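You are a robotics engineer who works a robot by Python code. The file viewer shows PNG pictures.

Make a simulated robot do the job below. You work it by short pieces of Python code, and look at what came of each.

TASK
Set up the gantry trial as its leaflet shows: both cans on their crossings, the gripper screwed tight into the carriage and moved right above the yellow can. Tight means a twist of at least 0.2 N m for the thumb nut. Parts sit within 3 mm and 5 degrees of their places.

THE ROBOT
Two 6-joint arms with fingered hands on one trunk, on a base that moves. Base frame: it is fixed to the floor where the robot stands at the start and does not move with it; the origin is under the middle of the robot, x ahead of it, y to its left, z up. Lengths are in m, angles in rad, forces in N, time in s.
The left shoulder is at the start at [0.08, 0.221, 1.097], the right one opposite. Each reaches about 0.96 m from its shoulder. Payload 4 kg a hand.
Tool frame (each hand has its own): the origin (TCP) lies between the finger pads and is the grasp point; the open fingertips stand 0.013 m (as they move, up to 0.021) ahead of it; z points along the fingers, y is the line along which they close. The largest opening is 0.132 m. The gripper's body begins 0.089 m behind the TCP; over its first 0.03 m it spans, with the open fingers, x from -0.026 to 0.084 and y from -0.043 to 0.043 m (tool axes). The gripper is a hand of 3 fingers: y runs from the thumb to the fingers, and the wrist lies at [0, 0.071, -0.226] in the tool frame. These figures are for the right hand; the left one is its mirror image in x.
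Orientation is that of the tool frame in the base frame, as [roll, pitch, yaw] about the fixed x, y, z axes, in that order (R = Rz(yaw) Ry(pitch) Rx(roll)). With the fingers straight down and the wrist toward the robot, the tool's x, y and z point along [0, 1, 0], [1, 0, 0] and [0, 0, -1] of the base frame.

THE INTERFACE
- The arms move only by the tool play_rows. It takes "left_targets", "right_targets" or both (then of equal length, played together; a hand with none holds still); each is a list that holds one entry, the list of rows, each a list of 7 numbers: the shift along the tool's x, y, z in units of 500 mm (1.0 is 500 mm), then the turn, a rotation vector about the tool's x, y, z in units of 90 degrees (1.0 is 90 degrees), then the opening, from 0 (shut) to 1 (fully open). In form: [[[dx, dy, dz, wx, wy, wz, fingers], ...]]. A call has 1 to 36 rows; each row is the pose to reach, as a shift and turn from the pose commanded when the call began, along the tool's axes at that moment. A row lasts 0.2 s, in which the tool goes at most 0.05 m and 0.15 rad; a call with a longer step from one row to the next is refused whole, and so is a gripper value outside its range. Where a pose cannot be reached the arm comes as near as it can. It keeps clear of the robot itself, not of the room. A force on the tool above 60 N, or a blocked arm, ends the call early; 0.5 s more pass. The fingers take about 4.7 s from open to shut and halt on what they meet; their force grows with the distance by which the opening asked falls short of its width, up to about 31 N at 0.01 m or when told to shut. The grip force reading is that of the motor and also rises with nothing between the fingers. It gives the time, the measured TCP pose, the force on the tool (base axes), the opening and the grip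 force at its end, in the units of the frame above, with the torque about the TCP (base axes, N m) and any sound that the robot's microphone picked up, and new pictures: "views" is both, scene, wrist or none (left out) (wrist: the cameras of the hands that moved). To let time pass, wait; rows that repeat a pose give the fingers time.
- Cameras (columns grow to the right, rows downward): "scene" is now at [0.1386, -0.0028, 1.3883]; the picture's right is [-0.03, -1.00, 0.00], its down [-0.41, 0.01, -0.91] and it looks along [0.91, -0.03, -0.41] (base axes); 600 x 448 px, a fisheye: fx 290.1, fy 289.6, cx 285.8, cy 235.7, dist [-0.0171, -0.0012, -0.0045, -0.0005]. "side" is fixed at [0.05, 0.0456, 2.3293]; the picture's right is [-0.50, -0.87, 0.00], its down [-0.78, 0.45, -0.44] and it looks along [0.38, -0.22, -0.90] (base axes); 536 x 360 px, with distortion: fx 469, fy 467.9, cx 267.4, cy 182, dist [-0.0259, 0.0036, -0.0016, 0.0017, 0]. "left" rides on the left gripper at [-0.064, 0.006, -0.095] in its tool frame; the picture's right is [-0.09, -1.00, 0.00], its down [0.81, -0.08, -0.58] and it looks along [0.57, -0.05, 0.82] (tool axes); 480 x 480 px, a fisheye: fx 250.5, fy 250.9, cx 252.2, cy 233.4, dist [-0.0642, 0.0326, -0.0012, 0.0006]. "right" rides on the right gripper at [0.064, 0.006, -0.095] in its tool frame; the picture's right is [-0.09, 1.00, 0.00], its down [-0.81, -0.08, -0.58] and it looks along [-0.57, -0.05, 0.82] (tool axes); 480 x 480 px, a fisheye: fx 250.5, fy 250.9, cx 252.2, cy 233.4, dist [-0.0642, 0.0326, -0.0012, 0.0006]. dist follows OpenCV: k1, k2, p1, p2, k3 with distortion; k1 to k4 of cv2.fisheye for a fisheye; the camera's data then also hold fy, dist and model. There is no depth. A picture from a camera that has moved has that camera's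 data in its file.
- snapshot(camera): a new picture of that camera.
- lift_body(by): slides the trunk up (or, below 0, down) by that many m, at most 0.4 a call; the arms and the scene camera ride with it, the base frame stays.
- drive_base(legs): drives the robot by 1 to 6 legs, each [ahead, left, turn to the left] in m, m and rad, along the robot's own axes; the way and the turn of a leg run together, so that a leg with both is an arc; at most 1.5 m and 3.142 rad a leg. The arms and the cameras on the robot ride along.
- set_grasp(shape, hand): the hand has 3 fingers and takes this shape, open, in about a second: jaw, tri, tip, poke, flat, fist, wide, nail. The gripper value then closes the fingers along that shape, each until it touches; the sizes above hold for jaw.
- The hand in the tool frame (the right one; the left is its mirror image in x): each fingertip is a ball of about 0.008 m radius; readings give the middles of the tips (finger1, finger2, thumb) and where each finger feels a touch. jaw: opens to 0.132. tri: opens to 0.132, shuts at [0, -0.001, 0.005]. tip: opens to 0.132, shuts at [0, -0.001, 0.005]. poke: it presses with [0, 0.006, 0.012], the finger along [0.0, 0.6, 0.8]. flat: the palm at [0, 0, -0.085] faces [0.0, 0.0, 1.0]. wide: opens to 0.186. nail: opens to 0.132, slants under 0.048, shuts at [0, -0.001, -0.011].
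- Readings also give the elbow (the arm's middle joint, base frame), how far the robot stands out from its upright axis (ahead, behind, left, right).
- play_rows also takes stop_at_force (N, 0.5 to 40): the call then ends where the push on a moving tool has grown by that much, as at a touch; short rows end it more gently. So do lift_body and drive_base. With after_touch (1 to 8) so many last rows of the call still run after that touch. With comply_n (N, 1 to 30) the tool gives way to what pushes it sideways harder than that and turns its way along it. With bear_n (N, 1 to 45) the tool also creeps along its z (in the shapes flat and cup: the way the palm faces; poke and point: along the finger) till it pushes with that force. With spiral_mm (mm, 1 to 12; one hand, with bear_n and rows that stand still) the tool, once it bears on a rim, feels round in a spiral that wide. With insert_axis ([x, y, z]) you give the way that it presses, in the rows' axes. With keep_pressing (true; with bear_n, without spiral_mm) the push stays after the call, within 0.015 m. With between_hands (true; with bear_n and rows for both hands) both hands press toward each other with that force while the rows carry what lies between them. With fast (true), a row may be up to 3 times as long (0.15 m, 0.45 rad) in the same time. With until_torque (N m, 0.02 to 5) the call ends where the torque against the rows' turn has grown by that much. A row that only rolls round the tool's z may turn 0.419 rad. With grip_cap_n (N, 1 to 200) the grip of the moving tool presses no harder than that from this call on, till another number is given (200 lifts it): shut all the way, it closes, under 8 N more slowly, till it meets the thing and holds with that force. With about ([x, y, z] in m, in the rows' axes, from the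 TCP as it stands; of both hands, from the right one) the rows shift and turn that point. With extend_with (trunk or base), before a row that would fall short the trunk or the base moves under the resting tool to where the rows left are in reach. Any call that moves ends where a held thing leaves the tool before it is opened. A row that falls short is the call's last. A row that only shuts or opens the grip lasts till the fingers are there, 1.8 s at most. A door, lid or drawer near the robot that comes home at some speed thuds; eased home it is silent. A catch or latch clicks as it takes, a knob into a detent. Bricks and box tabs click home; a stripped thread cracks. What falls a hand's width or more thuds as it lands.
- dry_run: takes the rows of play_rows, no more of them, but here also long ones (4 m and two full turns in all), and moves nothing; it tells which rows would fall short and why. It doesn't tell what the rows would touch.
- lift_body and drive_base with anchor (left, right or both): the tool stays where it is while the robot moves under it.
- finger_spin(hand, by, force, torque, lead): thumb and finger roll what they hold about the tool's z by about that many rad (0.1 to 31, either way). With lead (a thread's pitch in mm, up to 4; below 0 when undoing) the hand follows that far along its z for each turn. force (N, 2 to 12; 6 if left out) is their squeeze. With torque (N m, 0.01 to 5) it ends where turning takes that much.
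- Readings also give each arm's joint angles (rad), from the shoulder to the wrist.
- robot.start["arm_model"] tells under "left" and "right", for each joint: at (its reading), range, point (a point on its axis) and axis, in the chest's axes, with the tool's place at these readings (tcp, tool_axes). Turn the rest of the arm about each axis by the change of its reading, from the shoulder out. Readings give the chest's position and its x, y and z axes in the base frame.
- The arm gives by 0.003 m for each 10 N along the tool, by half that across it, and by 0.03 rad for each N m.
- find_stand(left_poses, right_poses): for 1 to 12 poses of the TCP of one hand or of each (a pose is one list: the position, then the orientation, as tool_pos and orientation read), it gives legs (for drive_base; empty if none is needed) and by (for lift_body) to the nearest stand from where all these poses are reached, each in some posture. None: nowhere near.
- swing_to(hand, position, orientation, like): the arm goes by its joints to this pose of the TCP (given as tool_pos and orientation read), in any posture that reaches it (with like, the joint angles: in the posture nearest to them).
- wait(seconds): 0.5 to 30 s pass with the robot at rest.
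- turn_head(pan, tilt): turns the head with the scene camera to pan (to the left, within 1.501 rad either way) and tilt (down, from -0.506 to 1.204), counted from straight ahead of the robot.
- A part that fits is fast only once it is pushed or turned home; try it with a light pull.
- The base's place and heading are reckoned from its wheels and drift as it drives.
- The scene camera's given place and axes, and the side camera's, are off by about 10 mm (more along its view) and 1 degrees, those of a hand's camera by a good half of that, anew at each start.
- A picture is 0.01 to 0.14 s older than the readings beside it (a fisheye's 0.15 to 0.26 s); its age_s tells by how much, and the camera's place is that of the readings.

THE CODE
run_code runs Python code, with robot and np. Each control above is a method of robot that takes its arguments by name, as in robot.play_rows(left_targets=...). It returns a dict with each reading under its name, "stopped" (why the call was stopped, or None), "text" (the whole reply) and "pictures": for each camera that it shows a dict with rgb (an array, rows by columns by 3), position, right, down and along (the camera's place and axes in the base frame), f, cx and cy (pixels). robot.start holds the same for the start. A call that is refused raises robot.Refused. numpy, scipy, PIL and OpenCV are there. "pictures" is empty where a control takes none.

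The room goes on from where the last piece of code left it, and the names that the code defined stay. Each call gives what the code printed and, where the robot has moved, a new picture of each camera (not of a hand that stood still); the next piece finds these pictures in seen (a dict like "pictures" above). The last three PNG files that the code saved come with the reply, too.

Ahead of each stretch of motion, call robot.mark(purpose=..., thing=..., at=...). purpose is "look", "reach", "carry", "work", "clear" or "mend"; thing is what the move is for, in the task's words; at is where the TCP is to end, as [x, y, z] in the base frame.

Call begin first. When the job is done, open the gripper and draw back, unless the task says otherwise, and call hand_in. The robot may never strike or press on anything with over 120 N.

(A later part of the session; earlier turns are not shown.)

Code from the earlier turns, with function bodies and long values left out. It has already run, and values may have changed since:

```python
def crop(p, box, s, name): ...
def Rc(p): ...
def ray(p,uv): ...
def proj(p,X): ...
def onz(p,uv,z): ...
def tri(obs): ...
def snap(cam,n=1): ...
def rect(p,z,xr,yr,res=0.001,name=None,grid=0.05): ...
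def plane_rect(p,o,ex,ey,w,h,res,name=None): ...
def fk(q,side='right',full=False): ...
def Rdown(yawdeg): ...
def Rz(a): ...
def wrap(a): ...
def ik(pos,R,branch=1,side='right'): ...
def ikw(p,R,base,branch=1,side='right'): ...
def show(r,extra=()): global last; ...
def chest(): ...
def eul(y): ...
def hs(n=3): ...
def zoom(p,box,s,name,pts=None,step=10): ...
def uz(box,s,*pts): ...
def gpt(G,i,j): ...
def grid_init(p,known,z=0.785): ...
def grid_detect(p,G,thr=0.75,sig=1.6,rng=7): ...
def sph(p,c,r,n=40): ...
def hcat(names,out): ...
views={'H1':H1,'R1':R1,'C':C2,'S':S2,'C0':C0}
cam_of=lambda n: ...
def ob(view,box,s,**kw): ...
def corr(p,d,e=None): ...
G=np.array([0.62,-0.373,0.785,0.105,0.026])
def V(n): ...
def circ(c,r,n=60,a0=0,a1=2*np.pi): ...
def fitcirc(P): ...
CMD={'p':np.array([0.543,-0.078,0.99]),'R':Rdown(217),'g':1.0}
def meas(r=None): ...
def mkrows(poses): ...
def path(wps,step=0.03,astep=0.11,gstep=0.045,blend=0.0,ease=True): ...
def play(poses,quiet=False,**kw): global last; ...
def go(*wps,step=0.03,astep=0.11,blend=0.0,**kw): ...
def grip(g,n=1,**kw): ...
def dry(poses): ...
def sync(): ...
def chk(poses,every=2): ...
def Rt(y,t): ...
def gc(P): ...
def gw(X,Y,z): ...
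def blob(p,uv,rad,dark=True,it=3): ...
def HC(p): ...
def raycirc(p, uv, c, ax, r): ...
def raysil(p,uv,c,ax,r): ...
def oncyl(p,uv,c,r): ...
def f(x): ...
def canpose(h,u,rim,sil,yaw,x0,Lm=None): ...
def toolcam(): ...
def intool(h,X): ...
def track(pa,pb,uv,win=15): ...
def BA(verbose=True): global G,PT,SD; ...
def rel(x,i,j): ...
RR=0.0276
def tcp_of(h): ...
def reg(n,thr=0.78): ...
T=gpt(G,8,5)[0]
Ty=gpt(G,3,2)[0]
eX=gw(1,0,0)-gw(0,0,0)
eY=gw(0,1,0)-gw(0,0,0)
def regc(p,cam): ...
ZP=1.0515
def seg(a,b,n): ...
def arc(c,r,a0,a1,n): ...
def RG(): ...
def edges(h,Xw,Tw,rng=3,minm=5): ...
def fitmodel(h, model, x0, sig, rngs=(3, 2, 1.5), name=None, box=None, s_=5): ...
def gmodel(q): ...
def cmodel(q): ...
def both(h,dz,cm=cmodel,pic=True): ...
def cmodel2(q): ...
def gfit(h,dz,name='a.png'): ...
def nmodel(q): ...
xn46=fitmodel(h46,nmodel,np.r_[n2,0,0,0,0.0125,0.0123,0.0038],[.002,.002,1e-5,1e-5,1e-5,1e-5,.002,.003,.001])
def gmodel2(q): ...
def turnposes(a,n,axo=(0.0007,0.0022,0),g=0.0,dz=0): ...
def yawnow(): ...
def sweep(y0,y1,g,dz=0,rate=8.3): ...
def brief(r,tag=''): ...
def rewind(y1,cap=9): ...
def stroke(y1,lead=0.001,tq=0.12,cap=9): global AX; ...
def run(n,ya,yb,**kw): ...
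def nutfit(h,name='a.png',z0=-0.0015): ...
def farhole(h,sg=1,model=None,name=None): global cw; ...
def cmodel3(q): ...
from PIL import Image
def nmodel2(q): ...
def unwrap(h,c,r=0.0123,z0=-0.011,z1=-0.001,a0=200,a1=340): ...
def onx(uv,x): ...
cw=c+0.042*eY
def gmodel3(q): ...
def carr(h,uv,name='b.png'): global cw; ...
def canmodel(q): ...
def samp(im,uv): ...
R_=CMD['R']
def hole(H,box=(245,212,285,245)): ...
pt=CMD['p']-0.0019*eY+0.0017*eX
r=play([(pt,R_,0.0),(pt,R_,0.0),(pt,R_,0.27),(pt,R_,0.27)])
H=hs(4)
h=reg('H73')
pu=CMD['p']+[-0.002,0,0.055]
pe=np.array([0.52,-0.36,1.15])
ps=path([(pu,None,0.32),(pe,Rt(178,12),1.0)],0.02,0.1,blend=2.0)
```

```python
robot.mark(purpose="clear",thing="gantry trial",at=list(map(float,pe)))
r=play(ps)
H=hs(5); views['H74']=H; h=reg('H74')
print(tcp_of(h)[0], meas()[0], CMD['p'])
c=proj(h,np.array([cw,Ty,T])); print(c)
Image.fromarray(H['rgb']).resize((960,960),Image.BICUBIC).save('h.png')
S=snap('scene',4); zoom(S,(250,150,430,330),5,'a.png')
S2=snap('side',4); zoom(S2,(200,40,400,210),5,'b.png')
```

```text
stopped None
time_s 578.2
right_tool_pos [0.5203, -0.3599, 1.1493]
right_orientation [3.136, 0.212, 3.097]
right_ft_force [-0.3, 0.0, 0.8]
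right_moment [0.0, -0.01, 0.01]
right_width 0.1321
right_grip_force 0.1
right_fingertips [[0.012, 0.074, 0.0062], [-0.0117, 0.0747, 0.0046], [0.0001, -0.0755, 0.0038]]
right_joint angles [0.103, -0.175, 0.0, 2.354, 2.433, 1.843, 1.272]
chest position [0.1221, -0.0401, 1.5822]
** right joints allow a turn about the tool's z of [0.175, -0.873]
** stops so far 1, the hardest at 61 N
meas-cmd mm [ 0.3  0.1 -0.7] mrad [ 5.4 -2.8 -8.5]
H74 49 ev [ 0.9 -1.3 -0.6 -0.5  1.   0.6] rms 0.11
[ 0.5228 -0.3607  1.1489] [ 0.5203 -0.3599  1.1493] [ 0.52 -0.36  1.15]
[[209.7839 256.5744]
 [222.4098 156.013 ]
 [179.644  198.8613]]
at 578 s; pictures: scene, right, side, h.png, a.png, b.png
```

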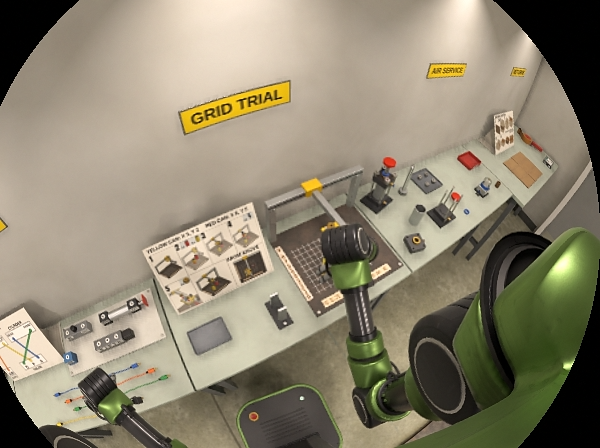

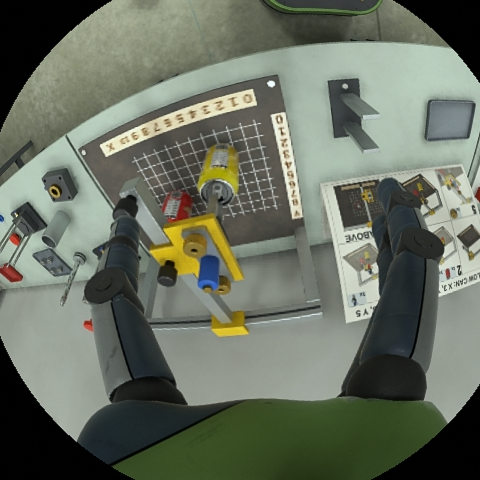

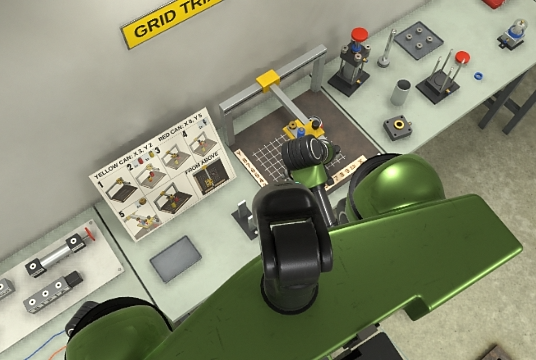

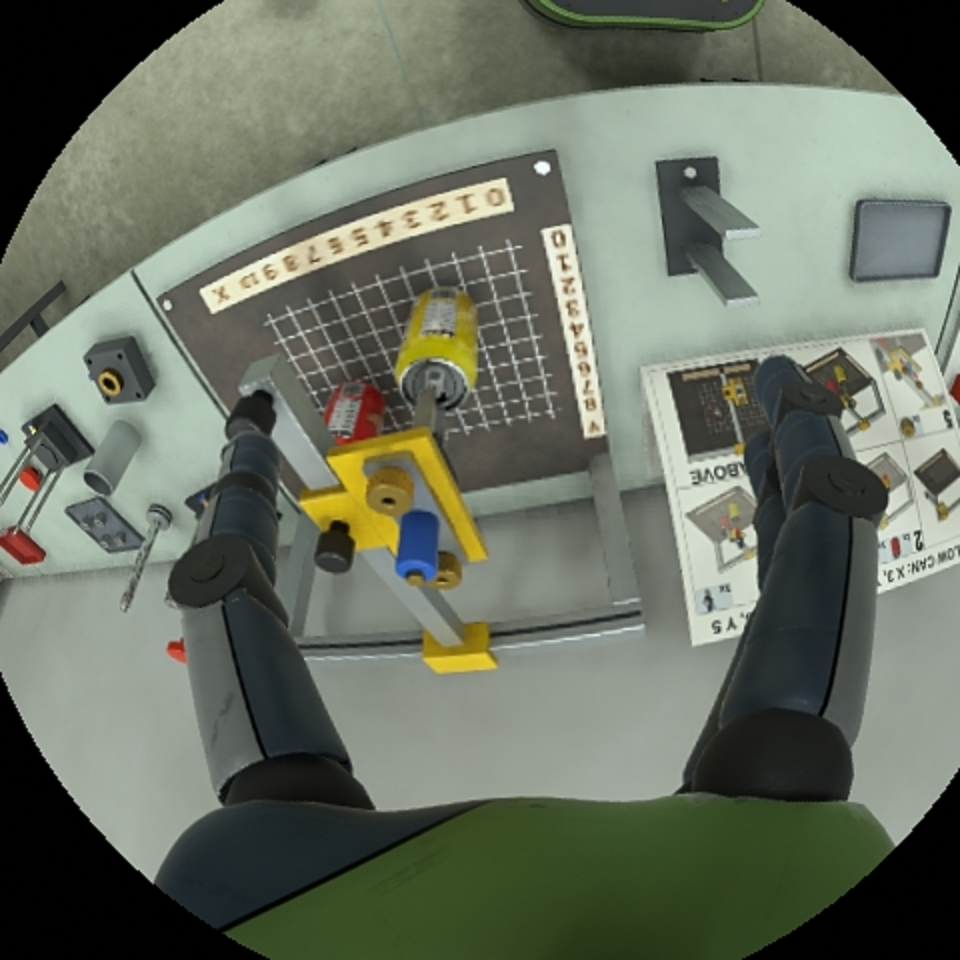

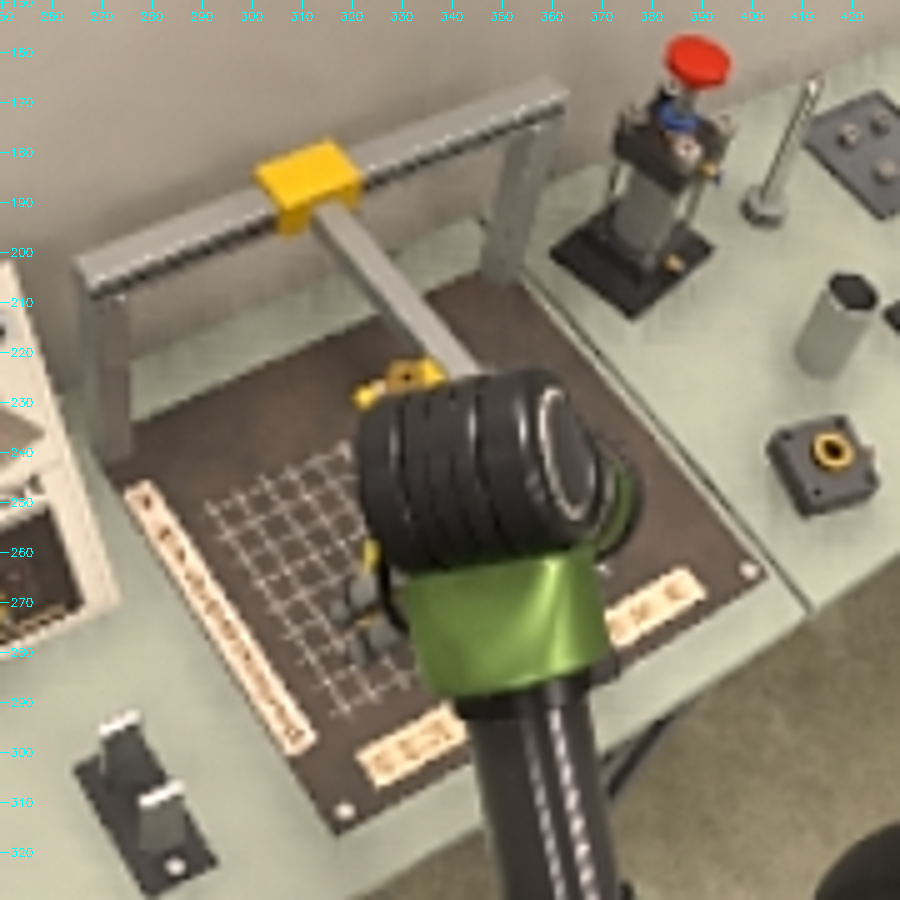

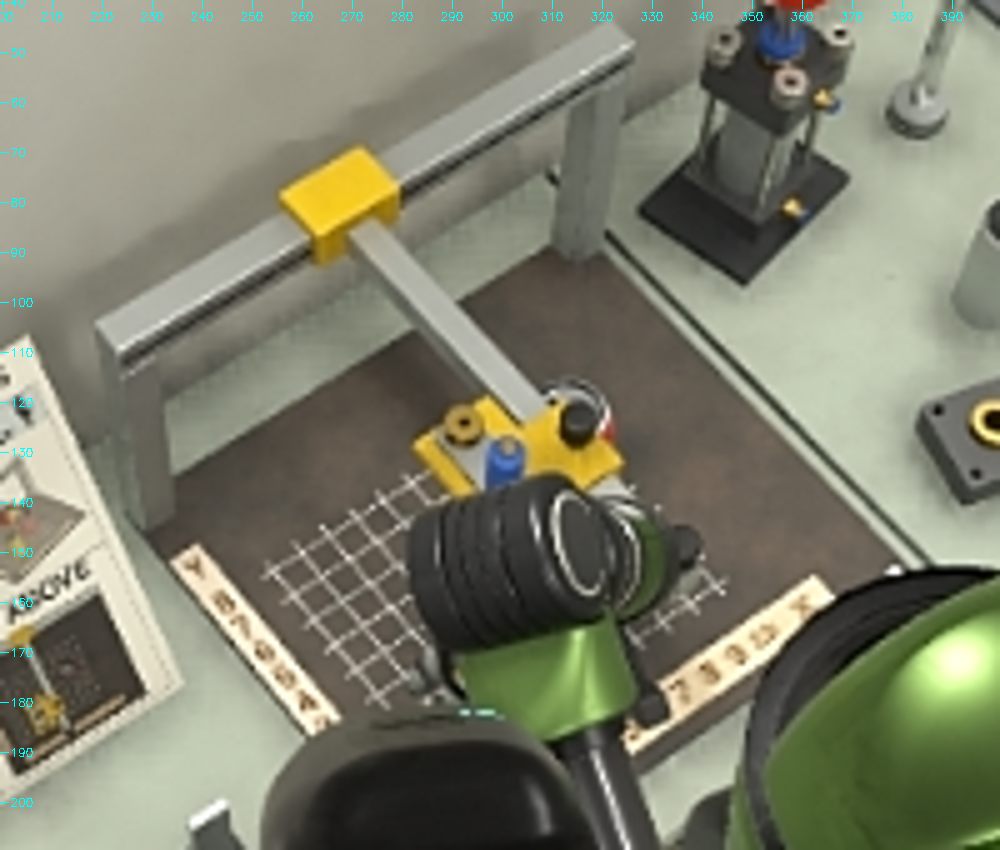

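```python
def P(c,z): return np.r_[c[:2],z]
pts=np.vstack([circ(P(Ty,G[2]+0.122),RR)[::2],circ(P(Ty,G[2]+0.008),0.033)[::2],circ(P(T,G[2]+0.008),0.033)[::2],circ(P(T,G[2]+0.06),0.033)[::2],
  circ(P(Ty-0.042*eY,1.0757),0.0122)[::3],circ(P(Ty+0.042*eY,1.0757),0.0122)[::3],circ(P(Ty,1.0915),0.012)[::3],[P(Ty,z) for z in np.arange(0.93,1.03,0.01)]])
zoom(H,(150,135,260,305),6,'a.png',proj(h,pts))
def cm4(q): return np.vstack([seg((-0.023,-0.0602,0),(0.031,-0.0602,0),16),seg((-0.0262,-0.055,0),(-0.0262,0.055,0),20),seg((0.0349,-0.058,0),(0.0349,-0.04,0),5)])
xc=fitmodel(h,cm4,np.r_[P(Ty,ZP),0,0,0],[.003,.003,.0002,.002,.002,.003],rngs=(1.5,1.2,1.0)); print('carriage',rel(xc[:3],3,2))
xg=fitmodel(h,lambda q:np.vstack([arc((0,0,0),0.0121,185,300,12),arc((0,0,0.0335),0.0121,-35,20,8),arc((0,0,0.0335),0.0121,110,165,8)]),np.r_[P(Ty,1.0578),0,0,0],[.003,.003,.0003,.002,.002,1e-5],rngs=(1.5,1.2,1.0)); print('cyl',rel(xg[:3],3,2))
for sg in (-1,1):
    xn=fitmodel(h,lambda q:np.vstack([arc((0,0,0),q[0],20,150,14),arc((0,0,0),q[2],0,340,16)]),np.r_[P(Ty+sg*0.042*eY,1.0757),0,0,0,xn46[6:]],[.0005,.0005,.003,.003,.003,1e-5,1e-5,1e-5,1e-5],rngs=(1.5,1.2)); print('nut',rel(xn[:3],3,2))
print(r['text'])
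```

```text
n 41 rms 0.33 sd [0.3 0.2 0.2 2.  1.9 2.8]
carriage [ -0.5   0.4 242.6]
n 28 rms 0.22 sd [0.5 0.2 0.3 2.  2.  0. ]
cyl [  0.    0.9 249. ]
n 29 rms 0.43 sd [0.5 0.3 0.4 3.  3.  0.  0.  0.  0. ]
nut [ -0.5 -41.8 266.3]
n 30 rms 0.35 sd [0.5 0.2 0.3 3.1 3.  0.  0.  0.  0. ]
nut [ -0.1  42.  265.9]
time_s: 578.2
left_tool_pos: [0.4041, 0.3883, 1.0378]
left_orientation: [2.779, -0.351, 1.636]
left_ft_force: [0.0, 0.4, 1.4]
left_moment: [0.02, -0.02, -0.02]
left_width: 0.1318
left_grip_force: 0.0
left_shape: jaw
left_fingertips: [[-0.012, 0.0741, 0.0045], [0.012, 0.0736, 0.0056], [-0.0009, -0.0747, 0.0042]]
left_joint angles: [0.578, -0.403, 0.0, 2.194, -0.487, -1.894, -0.585]
left_elbow: [0.1076, 0.1212, 1.2209]
right_tool_pos: [0.5203, -0.3599, 1.1493]
right_orientation: [3.136, 0.212, 3.097]
right_ft_force: [-0.3, 0.0, 0.8]
right_moment: [0.0, -0.01, 0.01]
right_width: 0.1321
right_grip_force: 0.1
right_shape: tip
right_fingertips: [[0.012, 0.074, 0.0062], [-0.0117, 0.0747, 0.0046], [0.0001, -0.0755, 0.0038]]
right_joint angles: [0.103, -0.175, 0.0, 2.354, 2.433, 1.843, 1.272]
right_elbow: [0.1742, -0.2578, 1.2066]
right joints allow a turn about the tool's z of: [0.175, -0.873]
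trunk travel left (down, up): [-0.834, 0.006]
robot x, y, heading: [0.1224, -0.0397, 0.003]
stands out: [0.424, 0.29, 0.447, 0.407]
chest position: [0.1221, -0.0401, 1.5822]
chest axes: [[1.0, 0.0006, -0.0007], [-0.0006, 1.0, 0.0], [0.0007, 0.0, 1.0]]
head pan, tilt: [-0.398, 0.948]
stops so far: 1, the hardest at 61 N
at 578 s; pictures: a.png
```

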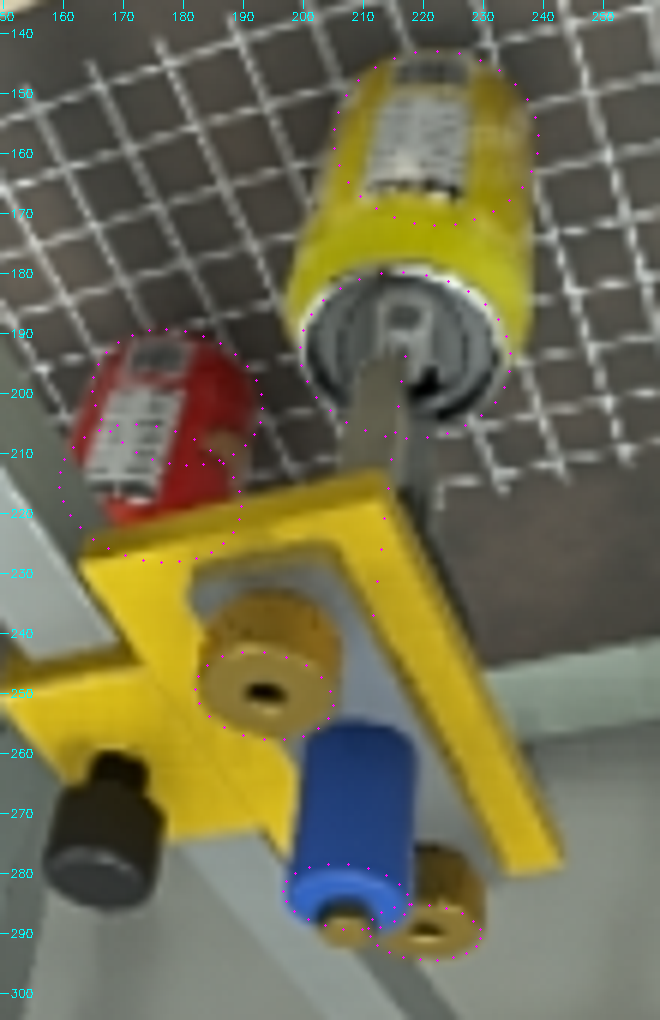

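Request:
hand_in()

```text
Handed in.
```

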